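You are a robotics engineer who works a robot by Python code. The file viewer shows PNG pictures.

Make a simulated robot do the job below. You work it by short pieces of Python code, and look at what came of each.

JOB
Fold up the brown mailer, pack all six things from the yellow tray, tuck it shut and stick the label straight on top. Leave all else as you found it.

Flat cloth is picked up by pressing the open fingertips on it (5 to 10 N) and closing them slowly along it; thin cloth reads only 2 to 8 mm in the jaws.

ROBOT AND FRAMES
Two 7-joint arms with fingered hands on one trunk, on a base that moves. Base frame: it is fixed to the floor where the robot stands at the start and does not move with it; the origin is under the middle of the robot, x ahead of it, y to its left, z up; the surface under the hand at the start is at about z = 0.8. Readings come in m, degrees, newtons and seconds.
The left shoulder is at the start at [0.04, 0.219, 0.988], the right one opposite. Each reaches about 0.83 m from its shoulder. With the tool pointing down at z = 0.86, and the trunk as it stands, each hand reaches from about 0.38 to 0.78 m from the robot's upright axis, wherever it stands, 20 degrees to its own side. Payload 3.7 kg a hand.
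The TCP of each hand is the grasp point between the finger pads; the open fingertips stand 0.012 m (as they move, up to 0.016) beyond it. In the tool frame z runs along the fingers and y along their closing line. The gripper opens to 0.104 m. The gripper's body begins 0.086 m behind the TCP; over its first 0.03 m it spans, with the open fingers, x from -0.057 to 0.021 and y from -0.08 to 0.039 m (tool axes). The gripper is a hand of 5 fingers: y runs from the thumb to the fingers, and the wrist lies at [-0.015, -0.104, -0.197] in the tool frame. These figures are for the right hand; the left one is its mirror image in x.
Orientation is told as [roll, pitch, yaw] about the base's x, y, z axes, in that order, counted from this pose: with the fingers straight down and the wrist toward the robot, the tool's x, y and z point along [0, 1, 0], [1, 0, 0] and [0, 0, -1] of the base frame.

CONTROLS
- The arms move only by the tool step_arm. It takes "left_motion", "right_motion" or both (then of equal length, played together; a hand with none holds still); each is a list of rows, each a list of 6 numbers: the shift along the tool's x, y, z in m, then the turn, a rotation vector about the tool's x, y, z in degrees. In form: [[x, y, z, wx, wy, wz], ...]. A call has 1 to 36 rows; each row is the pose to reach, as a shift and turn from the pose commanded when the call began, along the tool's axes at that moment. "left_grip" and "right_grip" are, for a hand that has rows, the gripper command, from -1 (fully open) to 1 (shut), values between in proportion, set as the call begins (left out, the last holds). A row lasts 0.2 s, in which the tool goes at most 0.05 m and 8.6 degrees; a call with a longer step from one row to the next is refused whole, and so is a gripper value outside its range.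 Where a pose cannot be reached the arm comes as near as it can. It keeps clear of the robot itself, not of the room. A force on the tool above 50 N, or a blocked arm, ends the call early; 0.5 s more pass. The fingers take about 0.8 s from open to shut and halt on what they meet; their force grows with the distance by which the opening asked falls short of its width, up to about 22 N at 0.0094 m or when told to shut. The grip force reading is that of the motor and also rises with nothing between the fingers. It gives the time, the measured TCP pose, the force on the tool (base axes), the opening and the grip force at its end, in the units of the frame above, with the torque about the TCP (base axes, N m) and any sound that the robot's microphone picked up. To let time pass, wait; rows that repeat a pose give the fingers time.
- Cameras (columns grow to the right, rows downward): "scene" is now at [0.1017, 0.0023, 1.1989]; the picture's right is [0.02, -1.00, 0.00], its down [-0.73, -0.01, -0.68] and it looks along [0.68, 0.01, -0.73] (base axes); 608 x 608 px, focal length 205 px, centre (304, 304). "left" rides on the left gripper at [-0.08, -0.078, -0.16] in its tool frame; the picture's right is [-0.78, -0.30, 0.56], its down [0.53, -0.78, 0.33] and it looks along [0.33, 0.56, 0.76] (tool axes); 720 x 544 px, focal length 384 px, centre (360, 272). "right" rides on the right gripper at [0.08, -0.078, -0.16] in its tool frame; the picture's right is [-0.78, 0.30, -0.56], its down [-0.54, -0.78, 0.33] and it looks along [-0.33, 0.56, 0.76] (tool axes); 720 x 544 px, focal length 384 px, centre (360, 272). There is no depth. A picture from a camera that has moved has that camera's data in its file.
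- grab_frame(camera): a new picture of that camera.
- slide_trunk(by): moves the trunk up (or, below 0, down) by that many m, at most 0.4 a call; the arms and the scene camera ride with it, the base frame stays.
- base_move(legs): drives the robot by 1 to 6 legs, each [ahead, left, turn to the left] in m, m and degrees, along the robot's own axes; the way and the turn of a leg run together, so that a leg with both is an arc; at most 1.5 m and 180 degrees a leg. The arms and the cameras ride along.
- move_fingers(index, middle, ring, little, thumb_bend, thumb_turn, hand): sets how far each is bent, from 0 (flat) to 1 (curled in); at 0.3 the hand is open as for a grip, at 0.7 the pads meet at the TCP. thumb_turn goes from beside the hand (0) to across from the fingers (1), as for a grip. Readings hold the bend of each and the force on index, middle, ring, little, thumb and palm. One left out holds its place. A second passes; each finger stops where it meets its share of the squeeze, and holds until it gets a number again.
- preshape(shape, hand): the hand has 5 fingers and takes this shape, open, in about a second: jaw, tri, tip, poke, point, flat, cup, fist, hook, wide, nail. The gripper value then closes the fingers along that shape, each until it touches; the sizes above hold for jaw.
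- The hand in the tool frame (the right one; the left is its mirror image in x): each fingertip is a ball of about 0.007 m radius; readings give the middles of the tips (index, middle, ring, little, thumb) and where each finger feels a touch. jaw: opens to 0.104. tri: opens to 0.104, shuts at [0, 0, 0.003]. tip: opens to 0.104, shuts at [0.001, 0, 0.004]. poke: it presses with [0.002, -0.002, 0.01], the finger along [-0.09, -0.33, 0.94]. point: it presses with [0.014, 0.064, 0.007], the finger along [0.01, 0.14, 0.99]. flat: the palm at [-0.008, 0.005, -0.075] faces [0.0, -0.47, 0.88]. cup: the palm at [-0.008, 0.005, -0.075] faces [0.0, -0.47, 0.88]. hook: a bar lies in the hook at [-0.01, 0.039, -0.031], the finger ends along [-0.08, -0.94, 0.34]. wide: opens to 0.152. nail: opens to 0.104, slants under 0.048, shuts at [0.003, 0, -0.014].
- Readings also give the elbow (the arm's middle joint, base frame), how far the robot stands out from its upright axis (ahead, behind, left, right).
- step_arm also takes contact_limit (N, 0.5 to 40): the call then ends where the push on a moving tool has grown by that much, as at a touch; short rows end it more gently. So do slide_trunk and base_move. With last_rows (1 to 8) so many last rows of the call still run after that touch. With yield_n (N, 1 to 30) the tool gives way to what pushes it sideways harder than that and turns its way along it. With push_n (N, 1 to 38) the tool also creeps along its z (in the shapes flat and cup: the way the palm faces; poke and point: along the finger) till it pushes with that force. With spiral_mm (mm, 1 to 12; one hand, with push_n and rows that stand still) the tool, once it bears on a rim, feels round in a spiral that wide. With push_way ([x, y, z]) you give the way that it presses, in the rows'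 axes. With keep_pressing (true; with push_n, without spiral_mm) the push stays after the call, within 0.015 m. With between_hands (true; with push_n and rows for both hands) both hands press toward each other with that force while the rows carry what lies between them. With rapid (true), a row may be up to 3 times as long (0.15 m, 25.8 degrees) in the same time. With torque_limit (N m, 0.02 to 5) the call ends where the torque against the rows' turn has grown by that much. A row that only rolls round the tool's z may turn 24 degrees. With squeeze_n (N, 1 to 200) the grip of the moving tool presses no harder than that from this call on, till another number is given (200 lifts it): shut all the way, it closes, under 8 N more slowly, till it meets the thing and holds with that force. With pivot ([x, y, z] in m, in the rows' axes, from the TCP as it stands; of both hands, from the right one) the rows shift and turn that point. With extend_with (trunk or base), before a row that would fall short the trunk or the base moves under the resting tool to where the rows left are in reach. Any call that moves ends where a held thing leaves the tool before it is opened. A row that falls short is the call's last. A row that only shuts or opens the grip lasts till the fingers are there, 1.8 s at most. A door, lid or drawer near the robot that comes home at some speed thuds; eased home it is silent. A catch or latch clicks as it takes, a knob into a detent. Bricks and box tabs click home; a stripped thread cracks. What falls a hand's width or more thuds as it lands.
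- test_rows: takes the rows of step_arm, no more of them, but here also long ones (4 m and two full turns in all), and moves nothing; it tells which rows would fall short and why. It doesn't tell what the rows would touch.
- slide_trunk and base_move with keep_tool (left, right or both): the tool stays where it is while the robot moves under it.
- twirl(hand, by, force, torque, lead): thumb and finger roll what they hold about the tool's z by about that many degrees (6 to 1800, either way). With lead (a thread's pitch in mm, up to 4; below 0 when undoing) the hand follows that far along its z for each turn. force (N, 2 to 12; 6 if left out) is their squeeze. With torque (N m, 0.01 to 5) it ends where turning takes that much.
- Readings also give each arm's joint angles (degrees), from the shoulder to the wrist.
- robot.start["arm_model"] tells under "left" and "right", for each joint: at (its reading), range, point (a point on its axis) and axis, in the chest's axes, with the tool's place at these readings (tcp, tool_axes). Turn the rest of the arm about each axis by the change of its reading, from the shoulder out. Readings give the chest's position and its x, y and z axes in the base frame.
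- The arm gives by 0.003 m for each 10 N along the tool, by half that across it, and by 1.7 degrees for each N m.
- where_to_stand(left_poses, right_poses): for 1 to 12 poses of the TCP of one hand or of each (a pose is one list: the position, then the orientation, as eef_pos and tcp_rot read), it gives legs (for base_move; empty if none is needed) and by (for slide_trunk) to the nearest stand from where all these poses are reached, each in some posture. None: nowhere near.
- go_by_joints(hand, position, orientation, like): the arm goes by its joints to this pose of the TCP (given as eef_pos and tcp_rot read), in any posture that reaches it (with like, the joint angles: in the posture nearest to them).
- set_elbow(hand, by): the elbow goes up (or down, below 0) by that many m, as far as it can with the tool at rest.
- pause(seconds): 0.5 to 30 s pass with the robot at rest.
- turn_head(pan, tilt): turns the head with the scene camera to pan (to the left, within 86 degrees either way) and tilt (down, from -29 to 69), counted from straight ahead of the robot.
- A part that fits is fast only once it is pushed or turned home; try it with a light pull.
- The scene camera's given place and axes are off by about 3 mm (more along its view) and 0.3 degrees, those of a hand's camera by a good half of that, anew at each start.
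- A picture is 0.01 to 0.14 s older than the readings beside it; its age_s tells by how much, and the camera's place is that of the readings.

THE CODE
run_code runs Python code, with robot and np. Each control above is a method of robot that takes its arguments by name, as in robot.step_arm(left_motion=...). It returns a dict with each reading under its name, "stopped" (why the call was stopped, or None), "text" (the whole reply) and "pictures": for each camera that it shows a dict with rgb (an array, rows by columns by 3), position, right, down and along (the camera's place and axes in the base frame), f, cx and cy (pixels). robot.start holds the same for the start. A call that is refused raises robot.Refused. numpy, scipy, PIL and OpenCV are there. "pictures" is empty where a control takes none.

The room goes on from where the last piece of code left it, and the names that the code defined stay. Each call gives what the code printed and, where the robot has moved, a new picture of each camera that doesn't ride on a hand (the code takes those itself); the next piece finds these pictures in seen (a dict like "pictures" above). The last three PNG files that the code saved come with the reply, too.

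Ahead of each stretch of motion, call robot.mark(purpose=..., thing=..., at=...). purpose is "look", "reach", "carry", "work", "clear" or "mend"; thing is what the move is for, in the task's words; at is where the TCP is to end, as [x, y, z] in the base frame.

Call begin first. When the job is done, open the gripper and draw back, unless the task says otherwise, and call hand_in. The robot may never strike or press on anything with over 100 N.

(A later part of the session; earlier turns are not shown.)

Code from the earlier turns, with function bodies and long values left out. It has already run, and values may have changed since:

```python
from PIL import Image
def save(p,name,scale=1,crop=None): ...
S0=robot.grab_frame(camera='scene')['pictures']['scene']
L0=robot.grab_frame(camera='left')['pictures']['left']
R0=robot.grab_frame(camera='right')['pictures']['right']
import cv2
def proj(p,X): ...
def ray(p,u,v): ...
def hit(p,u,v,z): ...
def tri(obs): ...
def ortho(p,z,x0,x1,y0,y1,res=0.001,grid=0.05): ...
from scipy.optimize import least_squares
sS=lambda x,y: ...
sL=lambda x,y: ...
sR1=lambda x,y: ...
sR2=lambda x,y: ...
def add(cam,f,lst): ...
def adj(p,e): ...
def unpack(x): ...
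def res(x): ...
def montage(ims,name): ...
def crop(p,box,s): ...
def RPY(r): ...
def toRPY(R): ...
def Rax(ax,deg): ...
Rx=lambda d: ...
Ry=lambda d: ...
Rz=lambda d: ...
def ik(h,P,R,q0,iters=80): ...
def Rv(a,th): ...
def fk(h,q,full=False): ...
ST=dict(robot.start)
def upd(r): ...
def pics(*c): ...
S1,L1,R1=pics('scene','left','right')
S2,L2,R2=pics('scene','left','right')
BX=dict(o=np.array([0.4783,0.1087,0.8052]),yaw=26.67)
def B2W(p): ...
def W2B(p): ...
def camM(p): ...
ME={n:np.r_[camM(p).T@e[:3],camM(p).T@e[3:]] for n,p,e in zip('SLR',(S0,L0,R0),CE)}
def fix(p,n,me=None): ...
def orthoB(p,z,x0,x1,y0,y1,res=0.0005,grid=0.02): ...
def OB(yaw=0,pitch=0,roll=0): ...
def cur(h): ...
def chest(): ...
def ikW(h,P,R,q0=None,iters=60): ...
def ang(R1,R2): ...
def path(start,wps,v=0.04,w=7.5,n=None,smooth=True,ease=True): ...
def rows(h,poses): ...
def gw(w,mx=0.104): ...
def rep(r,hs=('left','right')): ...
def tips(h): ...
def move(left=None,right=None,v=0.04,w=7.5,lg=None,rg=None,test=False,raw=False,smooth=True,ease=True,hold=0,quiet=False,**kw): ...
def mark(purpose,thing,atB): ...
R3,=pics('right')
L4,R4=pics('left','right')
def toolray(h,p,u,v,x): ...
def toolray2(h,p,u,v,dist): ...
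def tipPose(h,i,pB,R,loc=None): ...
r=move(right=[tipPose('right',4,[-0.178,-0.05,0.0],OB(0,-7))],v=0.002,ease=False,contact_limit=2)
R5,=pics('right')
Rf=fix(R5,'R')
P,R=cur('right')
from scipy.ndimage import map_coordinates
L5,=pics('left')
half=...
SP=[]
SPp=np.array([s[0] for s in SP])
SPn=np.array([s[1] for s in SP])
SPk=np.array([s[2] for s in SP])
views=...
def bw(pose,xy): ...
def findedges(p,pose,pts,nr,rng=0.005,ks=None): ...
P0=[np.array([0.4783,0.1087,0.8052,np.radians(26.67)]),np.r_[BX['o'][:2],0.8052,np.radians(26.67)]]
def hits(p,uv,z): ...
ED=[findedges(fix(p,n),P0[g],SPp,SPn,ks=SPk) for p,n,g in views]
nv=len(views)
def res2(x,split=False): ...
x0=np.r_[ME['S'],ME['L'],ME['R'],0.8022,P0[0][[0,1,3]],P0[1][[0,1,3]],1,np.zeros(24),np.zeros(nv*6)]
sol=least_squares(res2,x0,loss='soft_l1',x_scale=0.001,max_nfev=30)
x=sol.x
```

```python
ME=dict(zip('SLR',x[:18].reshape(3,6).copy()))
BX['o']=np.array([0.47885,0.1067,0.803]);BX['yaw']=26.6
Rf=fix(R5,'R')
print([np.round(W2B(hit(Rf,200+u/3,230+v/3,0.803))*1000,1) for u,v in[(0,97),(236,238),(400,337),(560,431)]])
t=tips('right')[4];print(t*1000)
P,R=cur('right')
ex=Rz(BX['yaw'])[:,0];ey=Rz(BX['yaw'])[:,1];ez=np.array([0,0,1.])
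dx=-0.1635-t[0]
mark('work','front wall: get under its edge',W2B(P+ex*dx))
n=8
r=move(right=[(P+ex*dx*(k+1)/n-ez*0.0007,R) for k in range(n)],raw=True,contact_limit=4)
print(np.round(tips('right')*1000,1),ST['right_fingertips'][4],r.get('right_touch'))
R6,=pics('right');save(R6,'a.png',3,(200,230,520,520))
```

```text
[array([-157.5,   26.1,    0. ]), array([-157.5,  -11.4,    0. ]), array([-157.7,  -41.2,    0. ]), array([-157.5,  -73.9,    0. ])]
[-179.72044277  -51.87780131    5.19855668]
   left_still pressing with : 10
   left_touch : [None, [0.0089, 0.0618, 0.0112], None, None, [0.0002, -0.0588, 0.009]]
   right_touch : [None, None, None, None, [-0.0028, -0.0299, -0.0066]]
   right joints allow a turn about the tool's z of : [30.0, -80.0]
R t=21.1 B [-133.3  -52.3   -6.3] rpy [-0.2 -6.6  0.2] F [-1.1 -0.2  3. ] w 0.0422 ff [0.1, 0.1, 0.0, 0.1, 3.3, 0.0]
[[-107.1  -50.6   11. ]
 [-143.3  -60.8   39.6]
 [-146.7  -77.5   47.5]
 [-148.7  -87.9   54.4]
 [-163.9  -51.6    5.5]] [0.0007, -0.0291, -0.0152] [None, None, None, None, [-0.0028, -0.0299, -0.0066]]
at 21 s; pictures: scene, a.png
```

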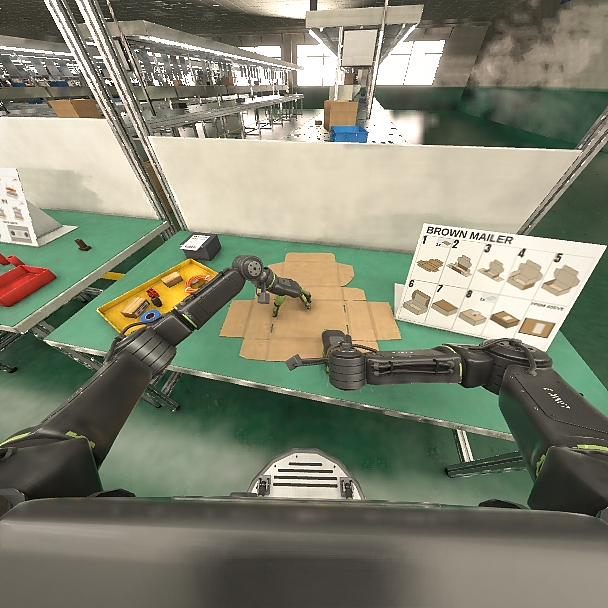

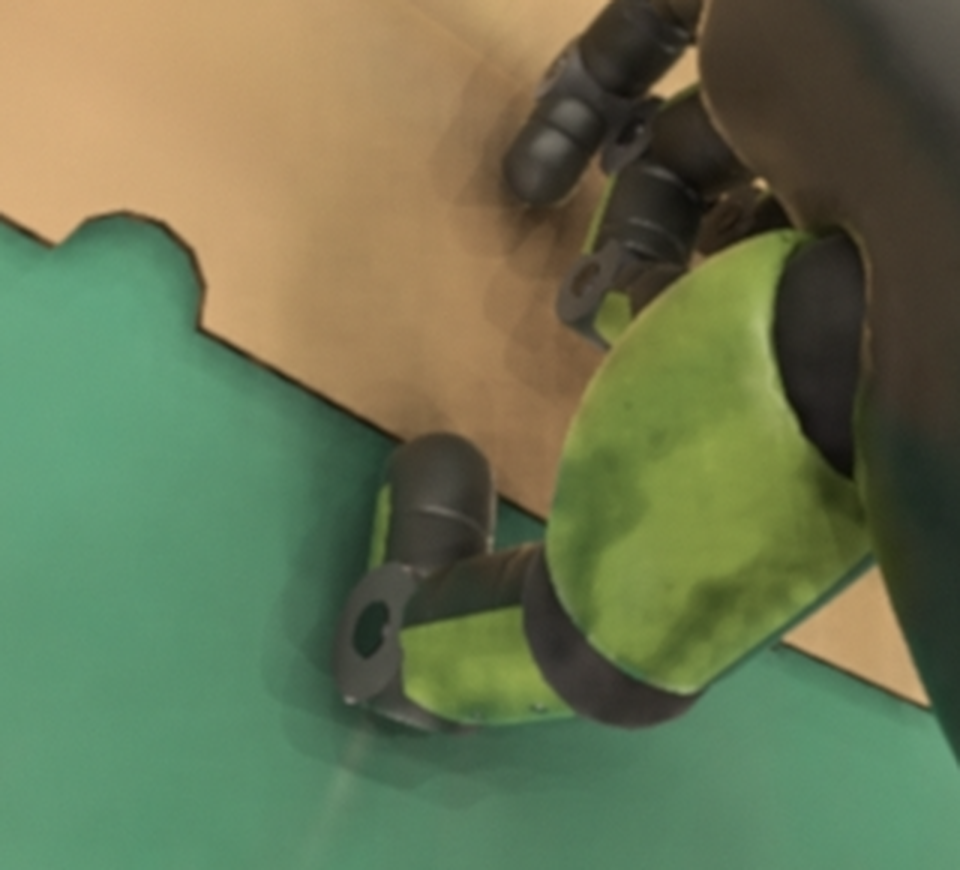

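```python
P,R=cur('right')
r=move(right=[(P+ex*0.0007*(k+1),R) for k in range(4)],raw=True,contact_limit=4)
print(np.round(tips('right')[4]*1000,1),ST['right_fingertips'][4])
```

```text
STOPPED: stopped in row 4 (right hand): the force on the tool changed by as much as was asked; the commanded pose now lies on the row's line, as far along as the tool got
   left_still pressing with : 10
   left_touch : [None, [0.0079, 0.0621, 0.0119], None, None, None]
   right_touch : [None, None, None, None, [-0.0019, -0.0286, -0.0076]]
   right joints allow a turn about the tool's z of : [30.0, -80.0]
   stopped in row 4 (right hand) : the force on the tool changed by as much as was asked; the commanded pose now lies on the row's line, as far along as the tool got
R t=23.8 B [-133.4  -52.    -5.6] rpy [-0.3 -6.8  0.2] F [-3.5 -0.4  2.1] w 0.0424 ff [0.0, 0.0, 0.0, 0.0, 5.7, 0.0]
[-164.1  -51.3    6. ] [0.0007, -0.0291, -0.0152]
at 24 s; pictures: scene
```

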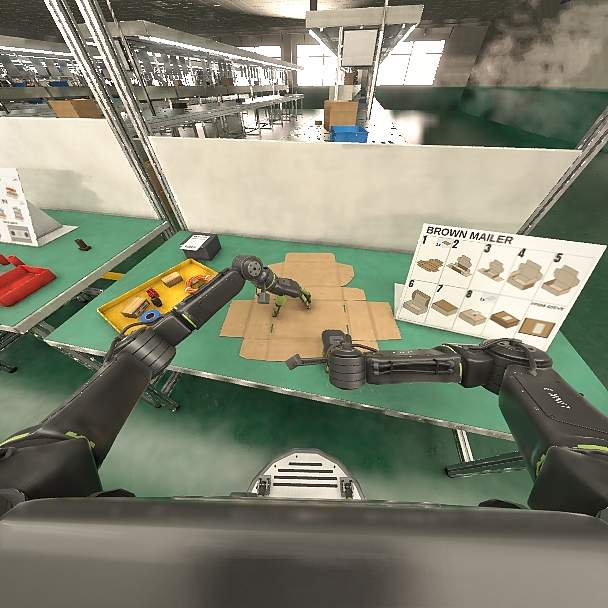

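```python
def arcmove(h,hingedir,a0,a1,rad,n,push,R=None,**kw):
    # hingedir: unit vector (world) from the edge toward the crease when flat
    P,Rc=cur(h);e=lambda a:rad*(-np.cos(np.radians(a))*hingedir+np.sin(np.radians(a))*ez)
    ps=[(P+e(a)-e(a0),Rc) for a in np.linspace(a0,a1,n+1)[1:]]
    way=-e((a0+a1)/2)/rad
    if push: kw.update(push_n=push,push_way=[float(x) for x in Rc.T@way])
    return move(**{h:ps},raw=True,**kw)
mark('work','front wall: fold up',[-0.128,-0.052,0.022])
r=arcmove('right',ex,0,22,0.0745,7,3.5)
print(np.round(tips('right')[4]*1000,1),ST['right_fingertips'][4])
R6,=pics('right');save(R6,'a.png',1.5)
```

```text
left_still pressing with : 10
   left_touch : [None, [0.008, 0.0622, 0.011], None, None, [0.0005, -0.0598, 0.0091]]
   right joints allow a turn about the tool's z of : [70.0, -260.0]
R t=25.7 B [-123.5  -52.    20.8] rpy [-0.2 -6.9  0.2] F [ 0.3 -0.5 -0.4] w 0.0426 ff [0.0, 0.1, 0.0, 0.1, 0.0, 0.0]
[-154.2  -51.4   32.4] [0.0007, -0.0291, -0.0152]
at 26 s; pictures: scene, a.png
```

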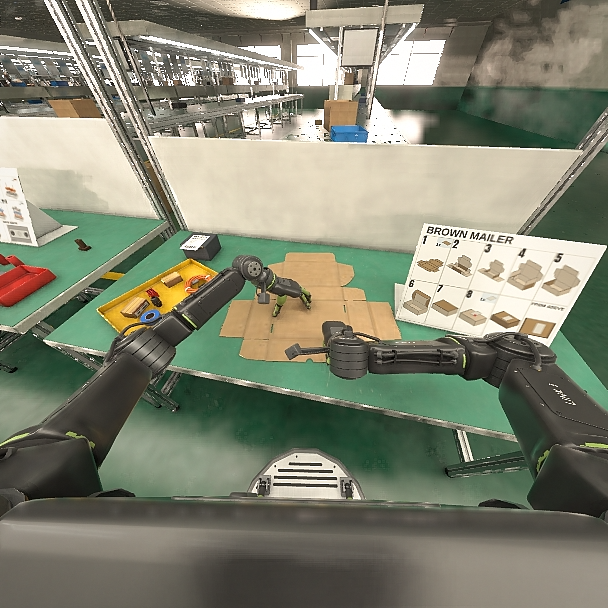

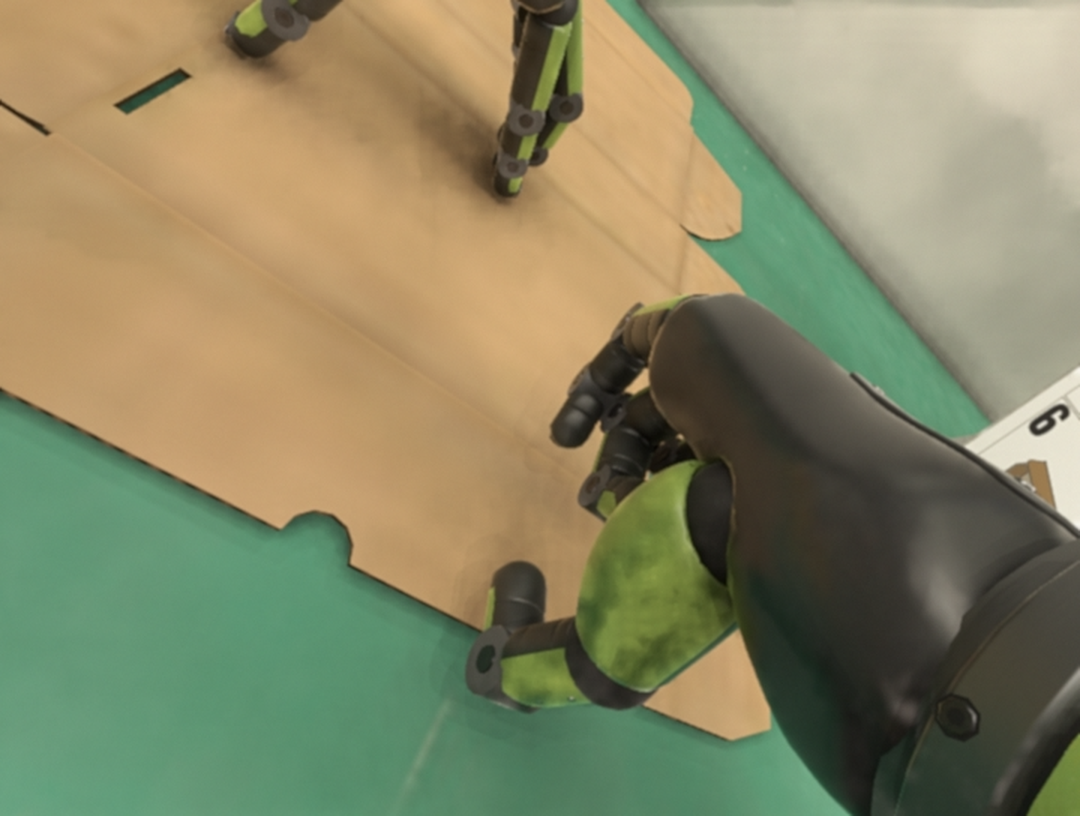

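```python
Rf=fix(R6,'R')
print([np.round(W2B(hit(Rf,u/1.5,v/1.5,0.803))*1000,1) for u,v in[(0,386),(279,527),(349,564),(470,627),(733,740),(50,133)]])
montage([orthoB(Rf,0,-0.2,0.12,-0.15,0.2),orthoB(fix(pics('left')[0],'L'),0,-0.2,0.12,-0.2,0.15)],'b.png')
L6,=pics('left');save(L6,'a.png',3,(400,0,720,300))
```

```text
[array([-159.3,   83.2,    0. ]), array([-159.3,   11.4,    0. ]), array([-159.8,  -10.9,    0. ]), array([-160.4,  -54.5,    0. ]), array([-153.8, -180.4,    0. ]), array([-86.4, 125.2,   0. ])]
at 26 s; pictures: b.png, a.png
```

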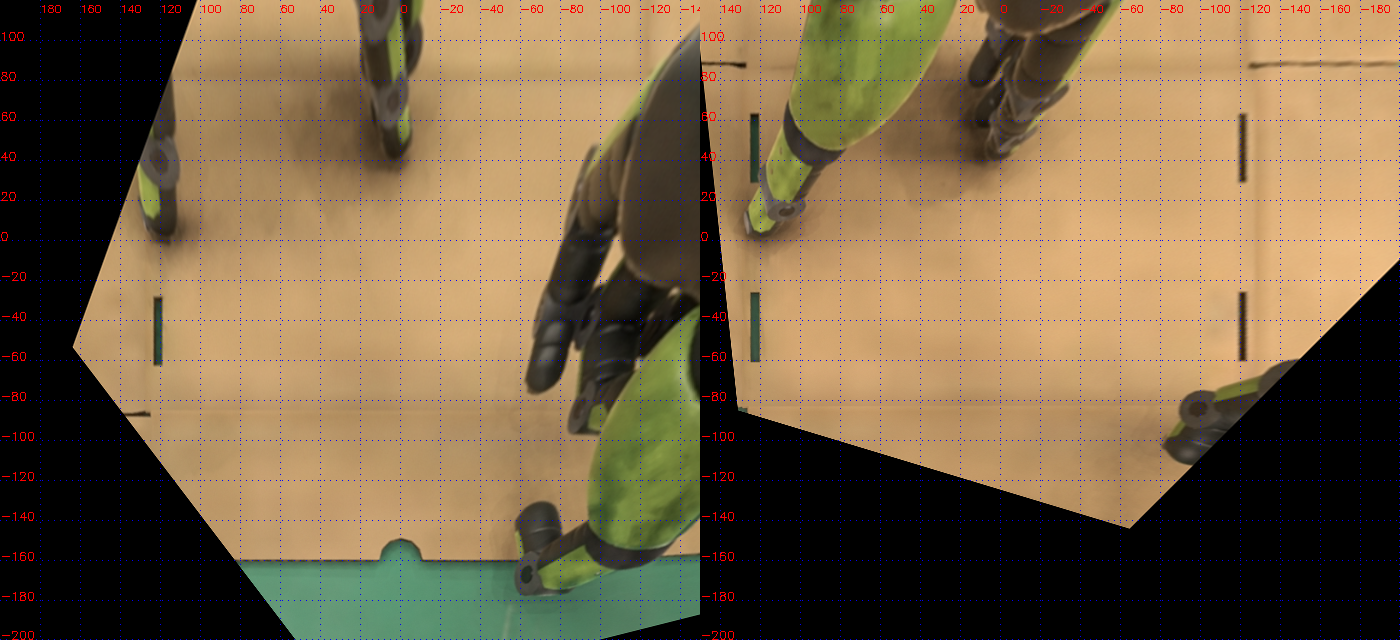

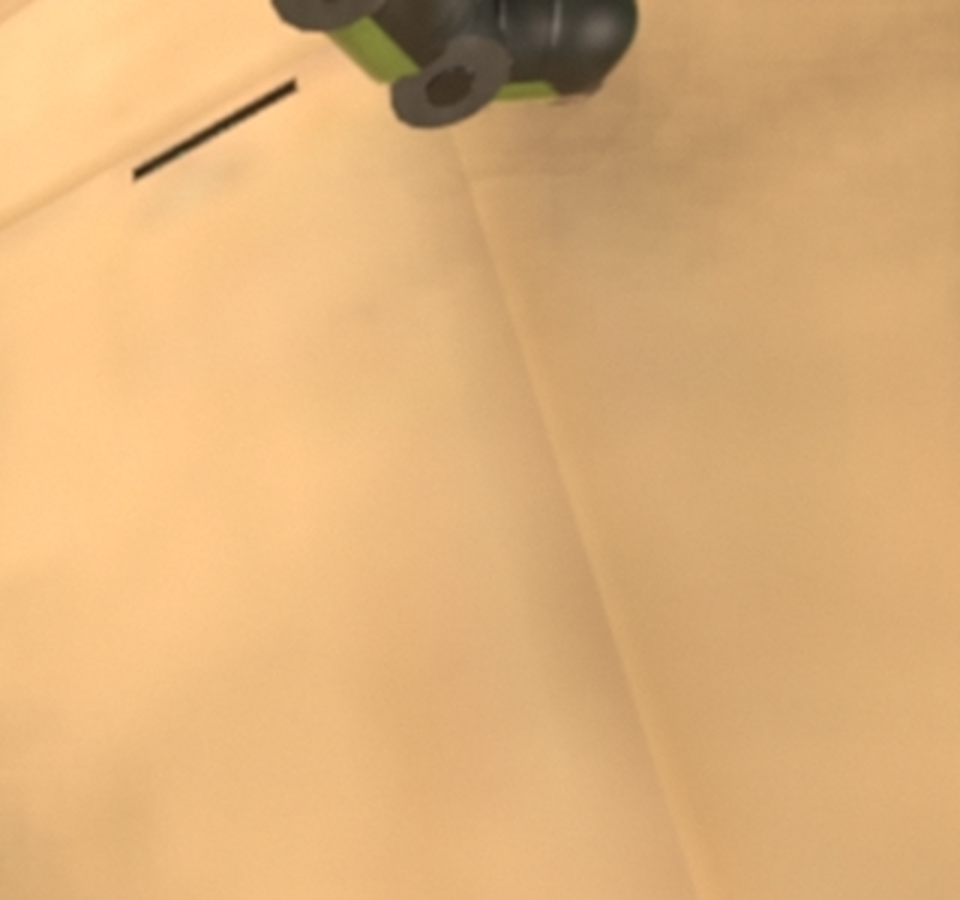

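```python
Lf=fix(L6,'L');P,R=cur('right')
c=np.array(ST['right_fingertips'][0]);box=(510,0,630,60);s=12
im=np.array(crop(L6,box,s))
def mk(X,col,txt=''):
    u,v=(proj(Lf,X)-box[:2])*s;cv2.circle(im,(int(u),int(v)),3,col,-1);cv2.putText(im,txt,(int(u)+4,int(v)),0,0.5,col,1)
for d,t in(((0,0,0),'c'),((0,-.007,0),'-y'),((0,0,.007),'+z'),((.007,0,0),'+x'),((0,.02,0),'y20')):mk(P+R@(c+d),(255,0,0),t)
Image.fromarray(im).save('a.png')
print(R.T@(Lf['position']-P)-c)
montage([crop(R6,(315,95,365,140),14),crop(R6,(140,0,215,45),10)],'b.png')
montage([crop(L6,(395,465,445,515),14),crop(L6,(320,225,370,295),12)],'c.png')
```

```text
[ 0.15757746  0.03708612 -0.12517866]
at 26 s; pictures: a.png, b.png, c.png
```

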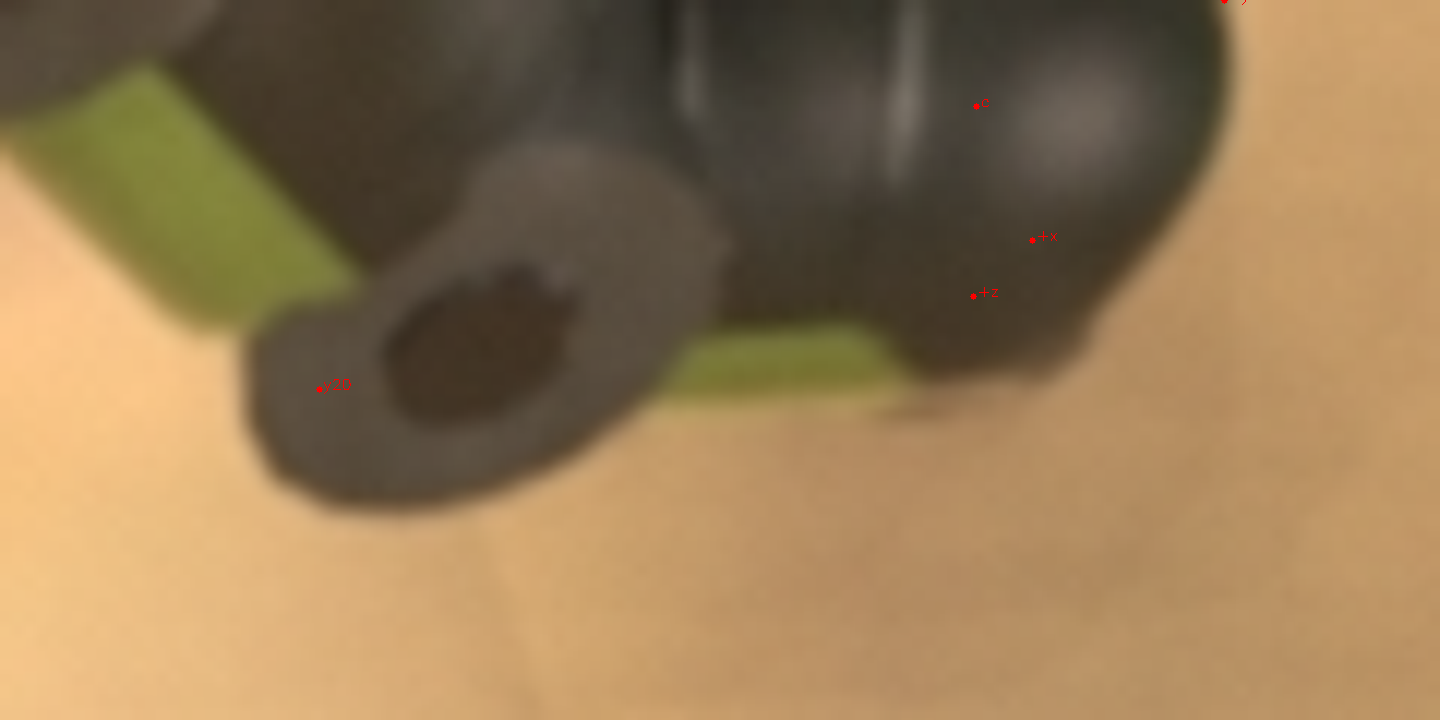

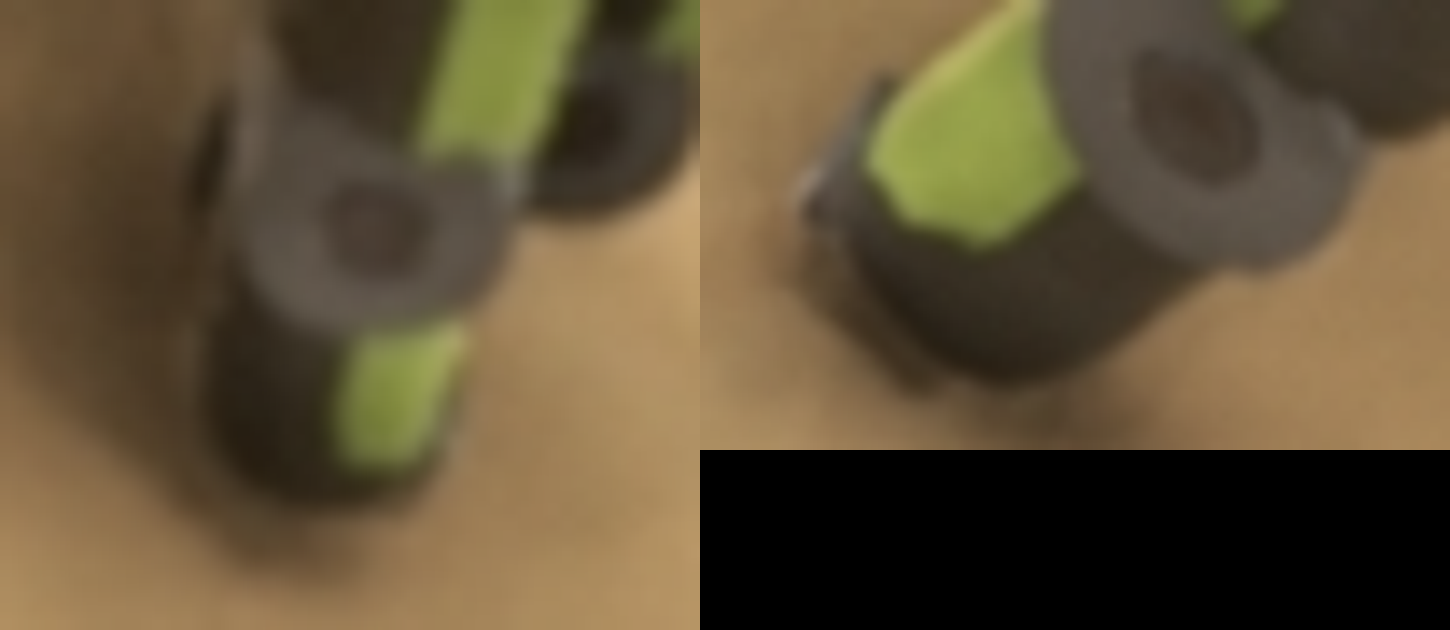

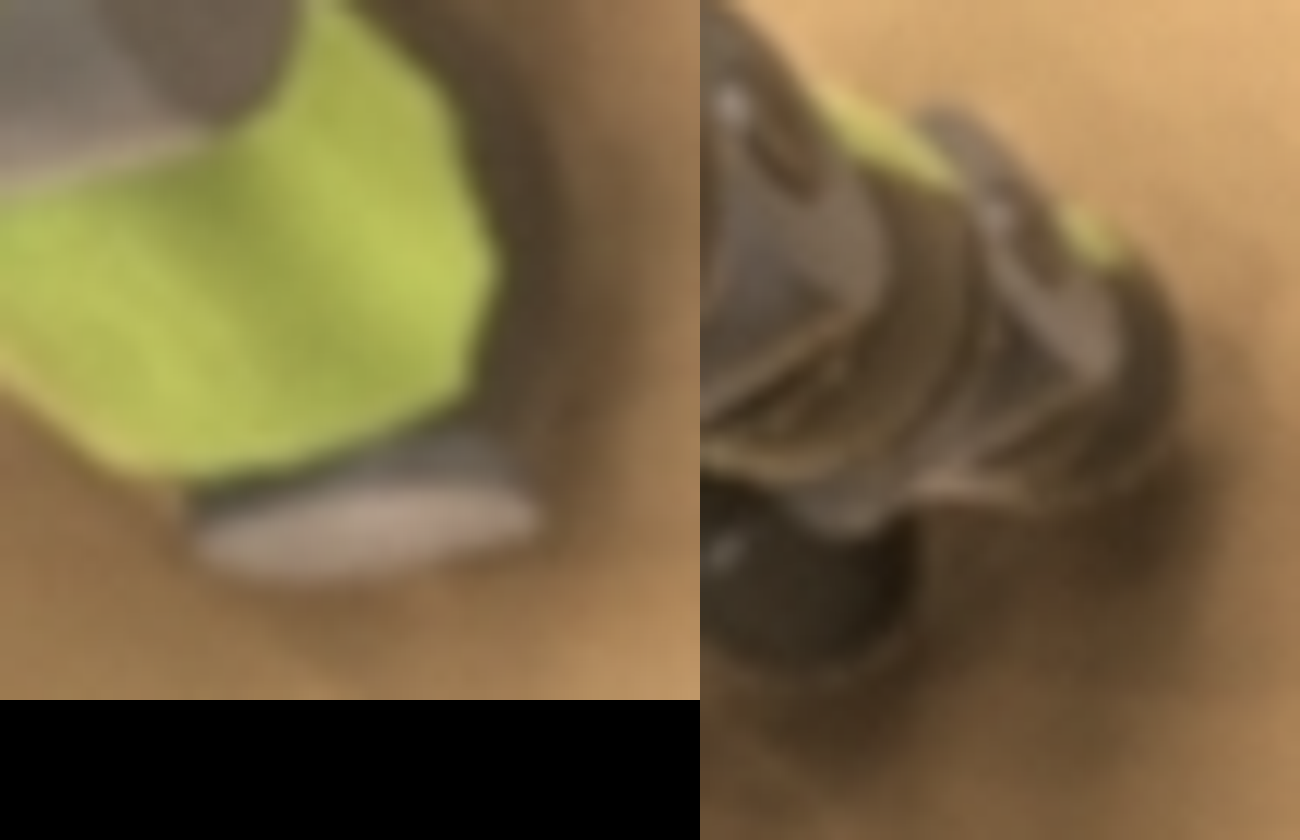

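```python
mark('mend','front wall edge',[-0.145,-0.012,-0.005])
r=upd(robot.move_fingers(index=0.85,hand='right'));print(ST['right_fingertips'],ST['right_bend'])
Rs=OB(20,5)
r=move(right=[tipPose('right',4,[-0.170,-0.03,0.022],OB(14,1)),tipPose('right',4,[-0.173,-0.024,0.011],Rs)],v=0.015)
r=move(right=[tipPose('right',4,[-0.173,-0.024,0.002],Rs)],v=0.0015,ease=False,contact_limit=2.5)
print(np.round(tips('right')*1000,1),ST['right_fingertips'][4])
R7,=pics('right');save(R7,'a.png',3,(200,230,520,520))
```

```text
[[0.007, 0.0056, -0.0142], [-0.0087, -0.0047, -0.0467], [-0.0254, -0.0073, -0.0549], [-0.0358, -0.0085, -0.062], [0.0007, -0.0291, -0.0152]] [0.76, 0.93, 0.95, 0.96, 0.42, 1.0]
   left_still pressing with : 10
   left_touch : [None, [0.0084, 0.0622, 0.0121], None, None, [-0.0005, -0.0615, 0.0088]]
   right joints allow a turn about the tool's z of : [100.0, -230.0]
R t=28.5 B [-146.1  -16.4   -8. ] rpy [ 0.2  4.8 20. ] F [ 0.4 -0.  -0.2] w 0.0021 ff [0.0, 0.1, 0.1, 0.0, 0.0, 0.1]
STOPPED: stopped in row 6 (right hand): the force on the tool changed by as much as was asked; the commanded pose now lies on the row's line, as far along as the tool got
   left_still pressing with : 10
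   left_touch : [None, [0.0085, 0.0621, 0.0111], None, None, None]
   right joints allow a turn about the tool's z of : [100.0, -230.0]
   stopped in row 6 (right hand) : the force on the tool changed by as much as was asked; the commanded pose now lies on the row's line, as far along as the tool got
R t=30.4 B [-146.4  -14.4  -12.6] rpy [-0.3  5.1 19.9] F [ 1.2 -0.1  1.6] w 0.0021 ff [0.1, 0.1, 0.0, 0.0, 0.1, 0.0]
[[-160.8  -14.4   14.4]
 [-144.   -22.5   34.4]
 [-140.1  -38.8   42.9]
 [-137.1  -48.7   50.1]
 [-172.6  -23.1    5.1]] [0.0007, -0.0291, -0.0152]
at 31 s; pictures: scene, a.png
```

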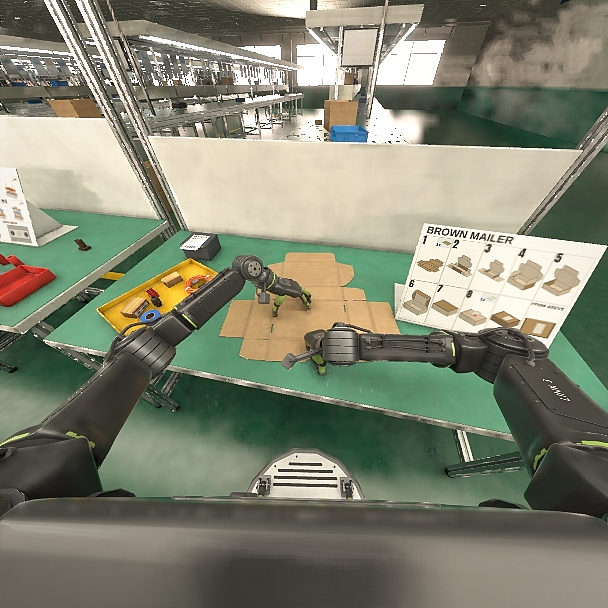

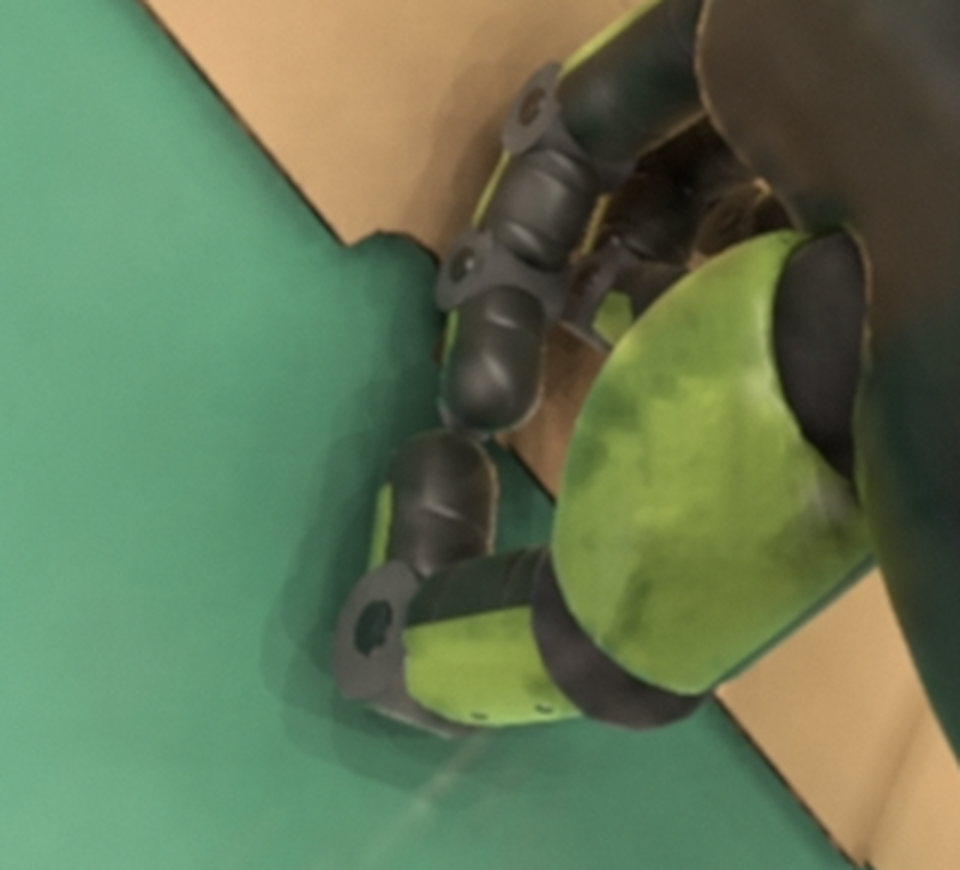

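```python
Rf=fix(R7,'R')
e=np.array([W2B(hit(Rf,200+u/3,230+v/3,0.803)) for u,v in[(150,0),(346,242),(556,496),(720,690)]]);print(e*1000)
t=tips('right')[4];P,R=cur('right')
dx=e[:,0].mean()-0.0075-t[0];print(dx)
mark('work','front wall: get under its edge',W2B(P+ex*dx))
n=4
r=move(right=[(P+ex*dx*(k+1)/n-ez*0.0007,R) for k in range(n)],raw=True)
print(np.round(tips('right')[4]*1000,1),np.round((np.array(r['right_touch'][4])-ST['right_fingertips'][4])*1000,1) if r.get('right_touch') and r['right_touch'][4] else None)
def edgeX(p,pts): return [np.round(W2B(hit(fix(p,'R'),u,v,0.803))*1000,1) for u,v in pts]
R7,=pics('right');save(R7,'a.png',3,(200,230,520,520))
```

```text
[[-157.89440702   54.35526724    0.        ]
 [-158.35518932    9.18942439    0.        ]
 [-158.31264049  -42.91945329    0.        ]
 [-157.77877805  -86.73620798    0.        ]]
0.007045776980248025
   left_still pressing with : 10
   left_touch : [None, [0.0072, 0.0622, 0.0117], None, None, [-0.001, -0.0595, 0.0089]]
   right_touch : [None, None, None, None, [-0.002, -0.0232, -0.007]]
   right joints allow a turn about the tool's z of : [110.0, -220.0]
R t=31.8 B [-140.1  -14.7  -12.5] rpy [-0.3  5.2 19.9] F [-2.7 -0.3  2.7] w 0.0025 ff [0.1, 0.0, 0.1, 0.1, 2.7, 0.1]
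[-166.6  -21.6    4.9] [-4.5  5.5  7.9]
at 32 s; pictures: scene, a.png
```

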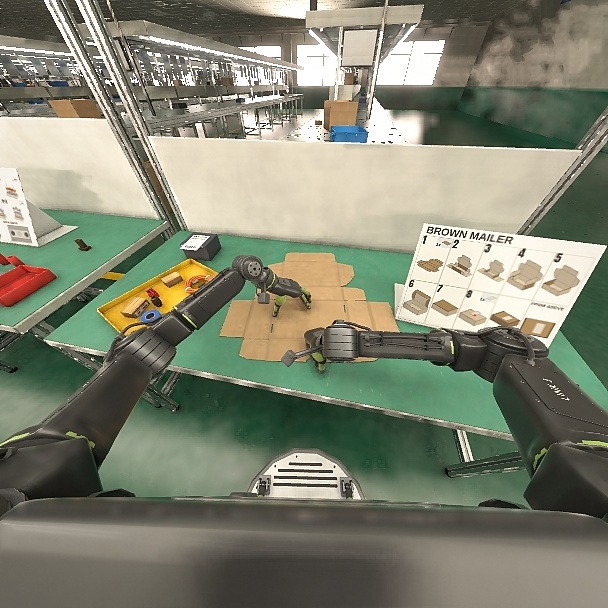

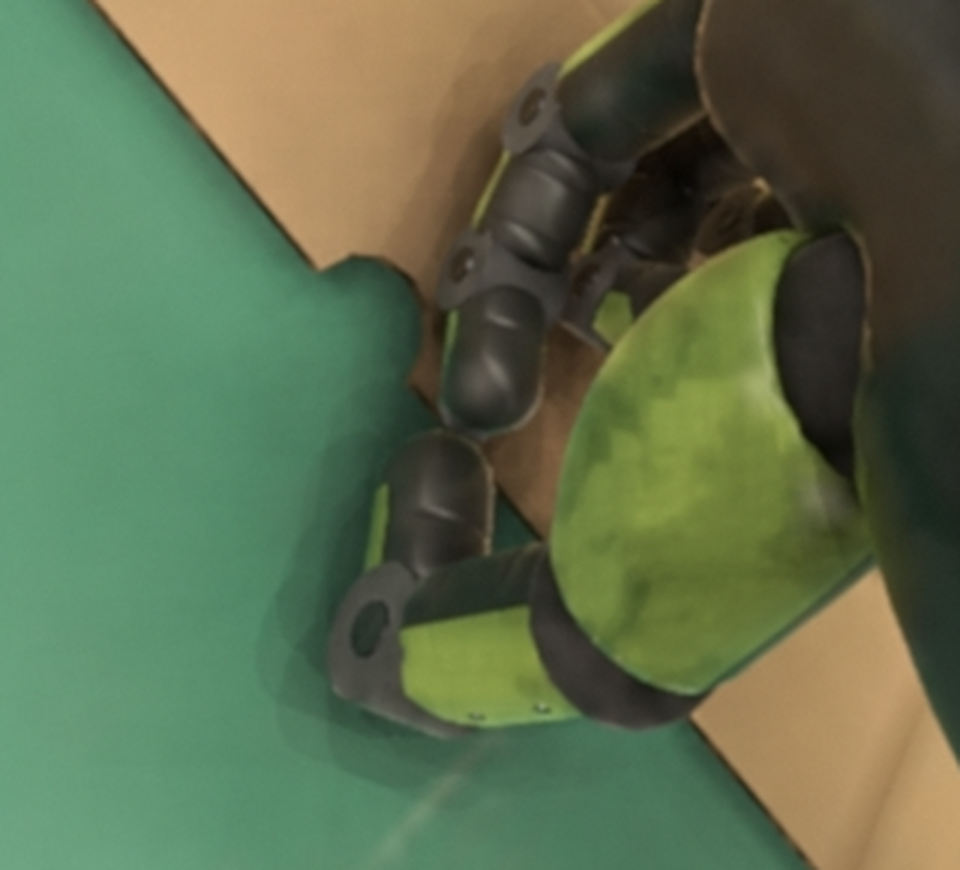

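```python
def tch(h,i=4):
    t=ST_last.get(h+'_touch')
    return None if not t or not t[i] else np.round((np.array(t[i])-ST[h+'_fingertips'][i])*1000,1)
P,R=cur('right')
ST_last=r=move(right=[(P+ex*0.0015*(k+1),R) for k in range(4)],raw=True,contact_limit=5)
print(np.round(tips('right')[4]*1000,1),tch('right'))
R7,=pics('right');save(R7,'a.png',3,(200,230,520,520))
```

```text
left_still pressing with : 10
   left_touch : [None, [0.0072, 0.0617, 0.0111], None, None, [0.0005, -0.0601, 0.0076]]
   right_touch : [None, None, None, None, [-0.001, -0.0236, -0.0067]]
   right joints allow a turn about the tool's z of : [110.0, -220.0]
R t=33.1 B [-135.3  -15.9  -12.7] rpy [-0.3  5.1 19.7] F [-3.9 -0.4  4.2] w 0.0031 ff [0.0, 0.0, 0.0, 0.0, 5.1, 0.0]
[-161.8  -22.7    4.7] [-3.5  5.1  8.2]
at 33 s; pictures: scene, a.png
```

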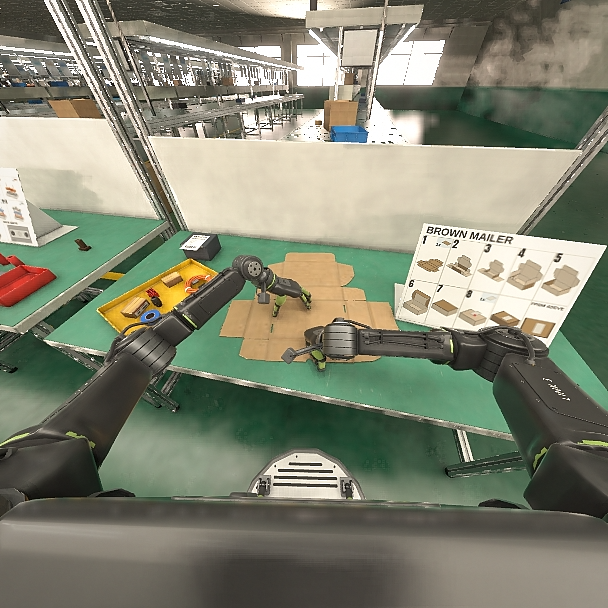

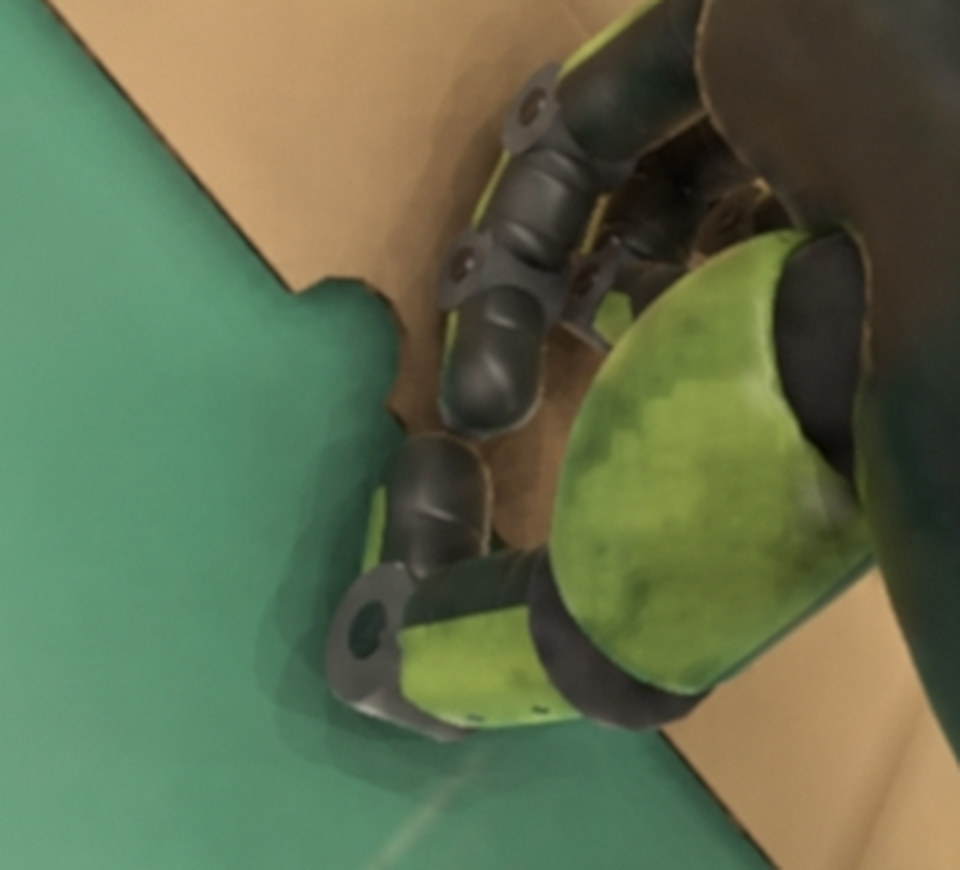

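```python
print(edgeX(R7,[(200+u/3,230+v/3) for u,v in[(55,0),(295,290),(392,405),(500,536),(665,730)]]),ST['right_fingertips'][4])
mark('work','front wall: fold up',[-0.133,-0.016,-0.002])
P,R=cur('right')
ps=[(P+ex*a+ez*b,R) for a,b in[(0.001,0.0005),(0.0015,0.002),(0.0017,0.0045),(0.002,0.0075),(0.0025,0.0105)]]
ST_last=r=move(right=ps,raw=True,push_n=3.5,push_way=[float(x) for x in R.T@ex])
print(np.round(tips('right')[4]*1000,1),tch('right'),ST['right_fingertips'][4])
R8,=pics('right');save(R8,'a.png',3,(200,230,520,520))
```

```text
[array([-158.7,   62.3,    0. ]), array([-159.2,   10.5,    0. ]), array([-159.2,  -11.8,    0. ]), array([-159.4,  -37.9,    0. ]), array([-159.3,  -79.7,    0. ])] [0.0025, -0.0287, -0.0149]
   left_still pressing with : 10
   left_touch : [None, [0.008, 0.0616, 0.0107], None, None, [-0.0024, -0.0604, 0.0091]]
   right_touch : [None, None, None, None, [0.0008, -0.0249, -0.0078]]
   right joints allow a turn about the tool's z of : [110.0, -220.0]
R t=34.6 B [-134.8  -14.6   -5.2] rpy [-0.3  4.9 19.9] F [-3.2 -0.4 -0.6] w 0.0039 ff [0.1, 0.0, 0.1, 0.1, 5.3, 0.0]
[-162.3  -22.3   11.7] [-1.3  4.9  6.6] [0.0021, -0.0298, -0.0144]
at 35 s; pictures: scene, a.png
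```

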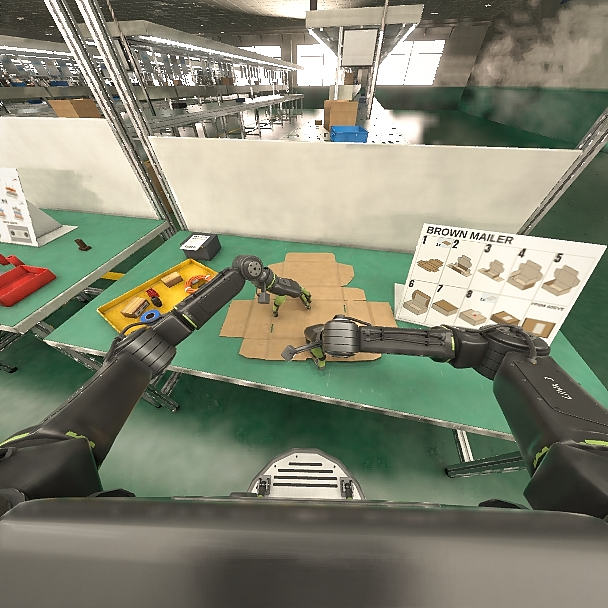

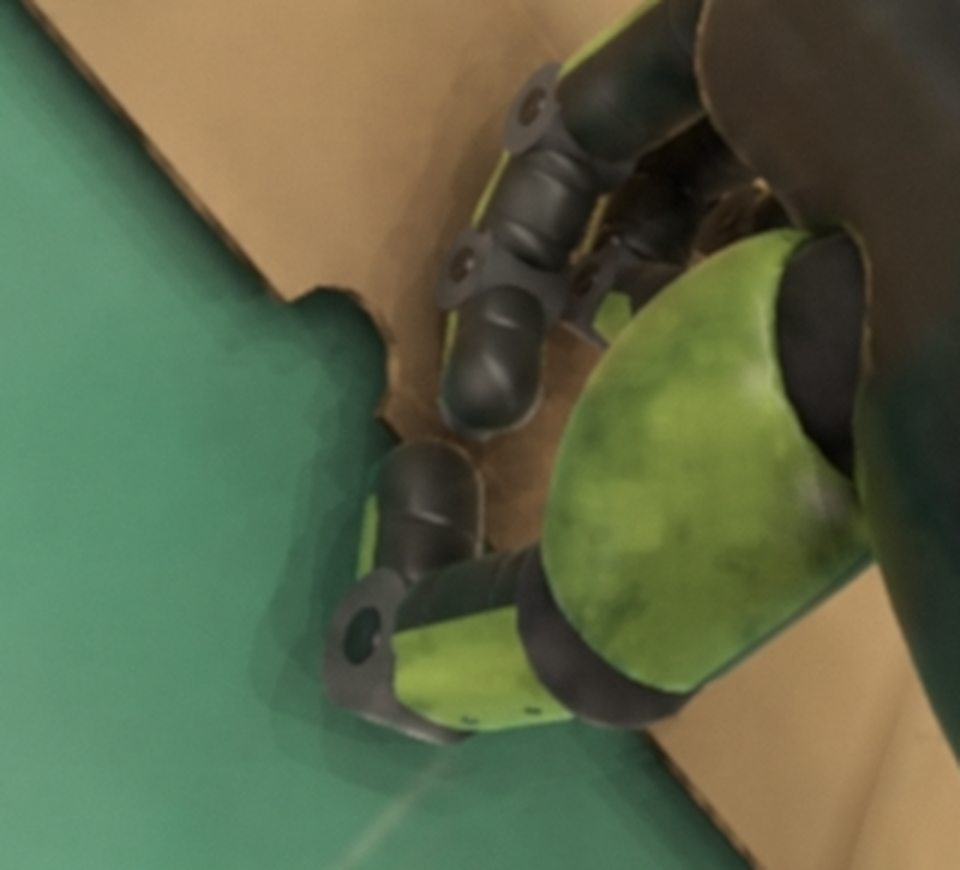

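```python
mark('work','front wall: fold up',[-0.093,-0.015,0.055])
for a0,a1 in((6,35),(35,65)):
    ST_last=r=arcmove('right',ex,a0,a1,0.0745,6,3)
    print(np.round(tips('right')[4]*1000,1),tch('right'),ST['right_fingertips'][4])
    if ST['right_finger forces'][4]<0.5: break
R8,L8=pics('right','left');montage([Image.fromarray(L8['rgb']),Image.fromarray(R8['rgb'])],'a.png')
```

```text
left_still pressing with : 10
   left_touch : [None, [0.0064, 0.0618, 0.0119], None, None, [-0.0013, -0.0652, 0.0066]]
   right_touch : [None, None, None, None, [0.001, -0.028, -0.006]]
   right joints allow a turn about the tool's z of : [110.0, -220.0]
R t=36.7 B [-121.9  -15.7   30.9] rpy [-0.3  5.  20. ] F [-6.7 -1.1 -2. ] w 0.0063 ff [0.0, 0.0, 0.0, 0.0, 11.3, 0.1]
[-151.4  -23.5   46.8] [-1.7  3.7  7.2] [0.0027, -0.0317, -0.0132]
   left_still pressing with : 10
   left_touch : [None, [0.0079, 0.0636, 0.0122], None, None, [-0.0047, -0.0607, 0.0086]]
   right_touch : [None, None, None, None, [-0.0005, -0.0258, -0.0065]]
   right joints allow a turn about the tool's z of : [120.0, -210.0]
R t=38.5 B [-91.7 -16.8  55.8] rpy [-0.2  5.1 19.8] F [-4.9 -1.  -1.6] w 0.0051 ff [0.0, 0.0, 0.1, 0.0, 6.4, 0.0]
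[-120.2  -24.8   72.8] [-2.6  5.1  7.8] [0.0021, -0.0309, -0.0143]
at 39 s; pictures: scene, a.png
```

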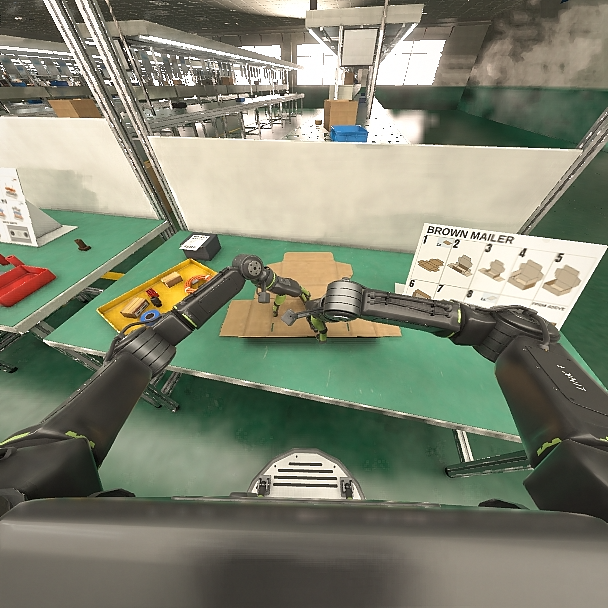

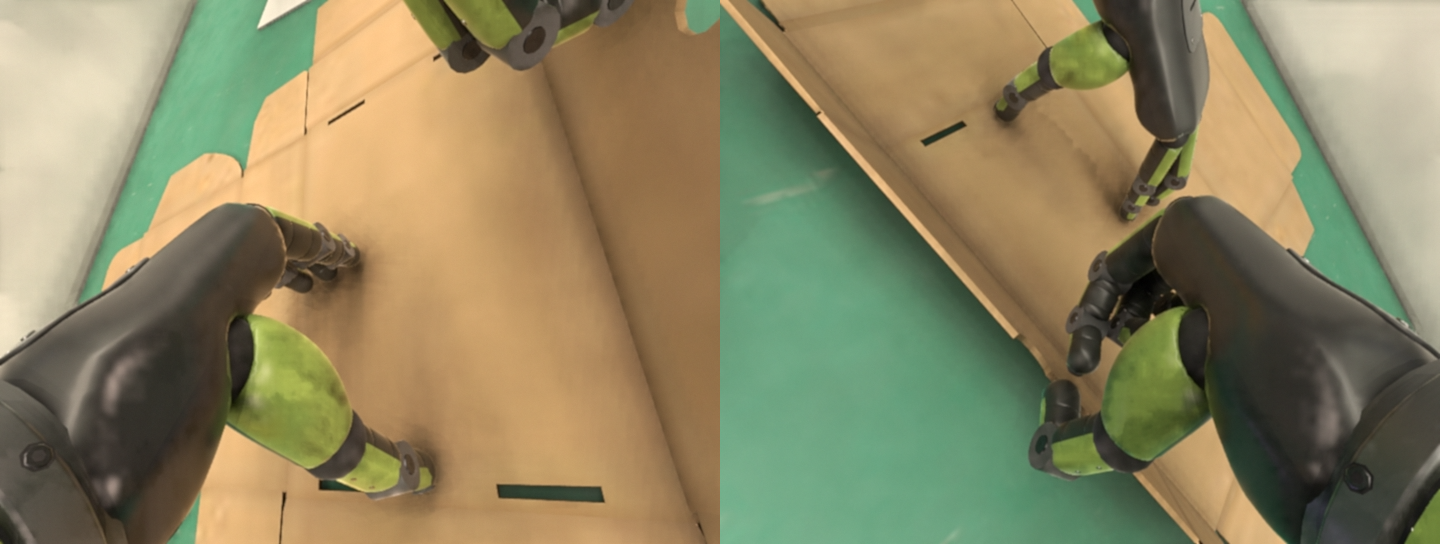

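```python
rep({},('left','right'));print(np.round(tips('left')*1000,1))
Lf=fix(L8,'L');Rf=fix(R8,'R')
print('left front slot',[np.round(W2B(x)*1000,1) for x in(tri([(Lf,603,495),(Rf,922-720,143)])[0],tri([(Lf,498,491),(Rf,965-720,123)])[0])])
montage([orthoB(Rf,0,-0.2,0.22,-0.15,0.2),orthoB(Lf,0,-0.2,0.22,-0.25,0.15)],'b.png')
save(R8,'a.png',2)
```

```text
L t=38.5 B [28.7 62.  11.1] rpy [  0.5  -0.9 -69.6] F [1.6 1.2 8.9] w 0.0945 ff [0.0, 7.0, 0.0, 0.0, 2.4, 0.1]
R t=38.5 B [-91.7 -16.8  55.8] rpy [-0.2  5.1 19.8] F [-4.9 -1.  -1.6] w 0.0051 ff [0.0, 0.0, 0.1, 0.0, 6.4, 0.0]
[[ 43.3   5.1   8.7]
 [ 61.1  10.8   8.2]
 [ 75.9  15.1  12.1]
 [ 87.8  24.1  31.3]
 [  8.2 113.7   8.1]]
left front slot [array([-58.1, 120.4,   0.4]), array([-22.3, 121.2,  -1.7])]
at 39 s; pictures: b.png, a.png
```

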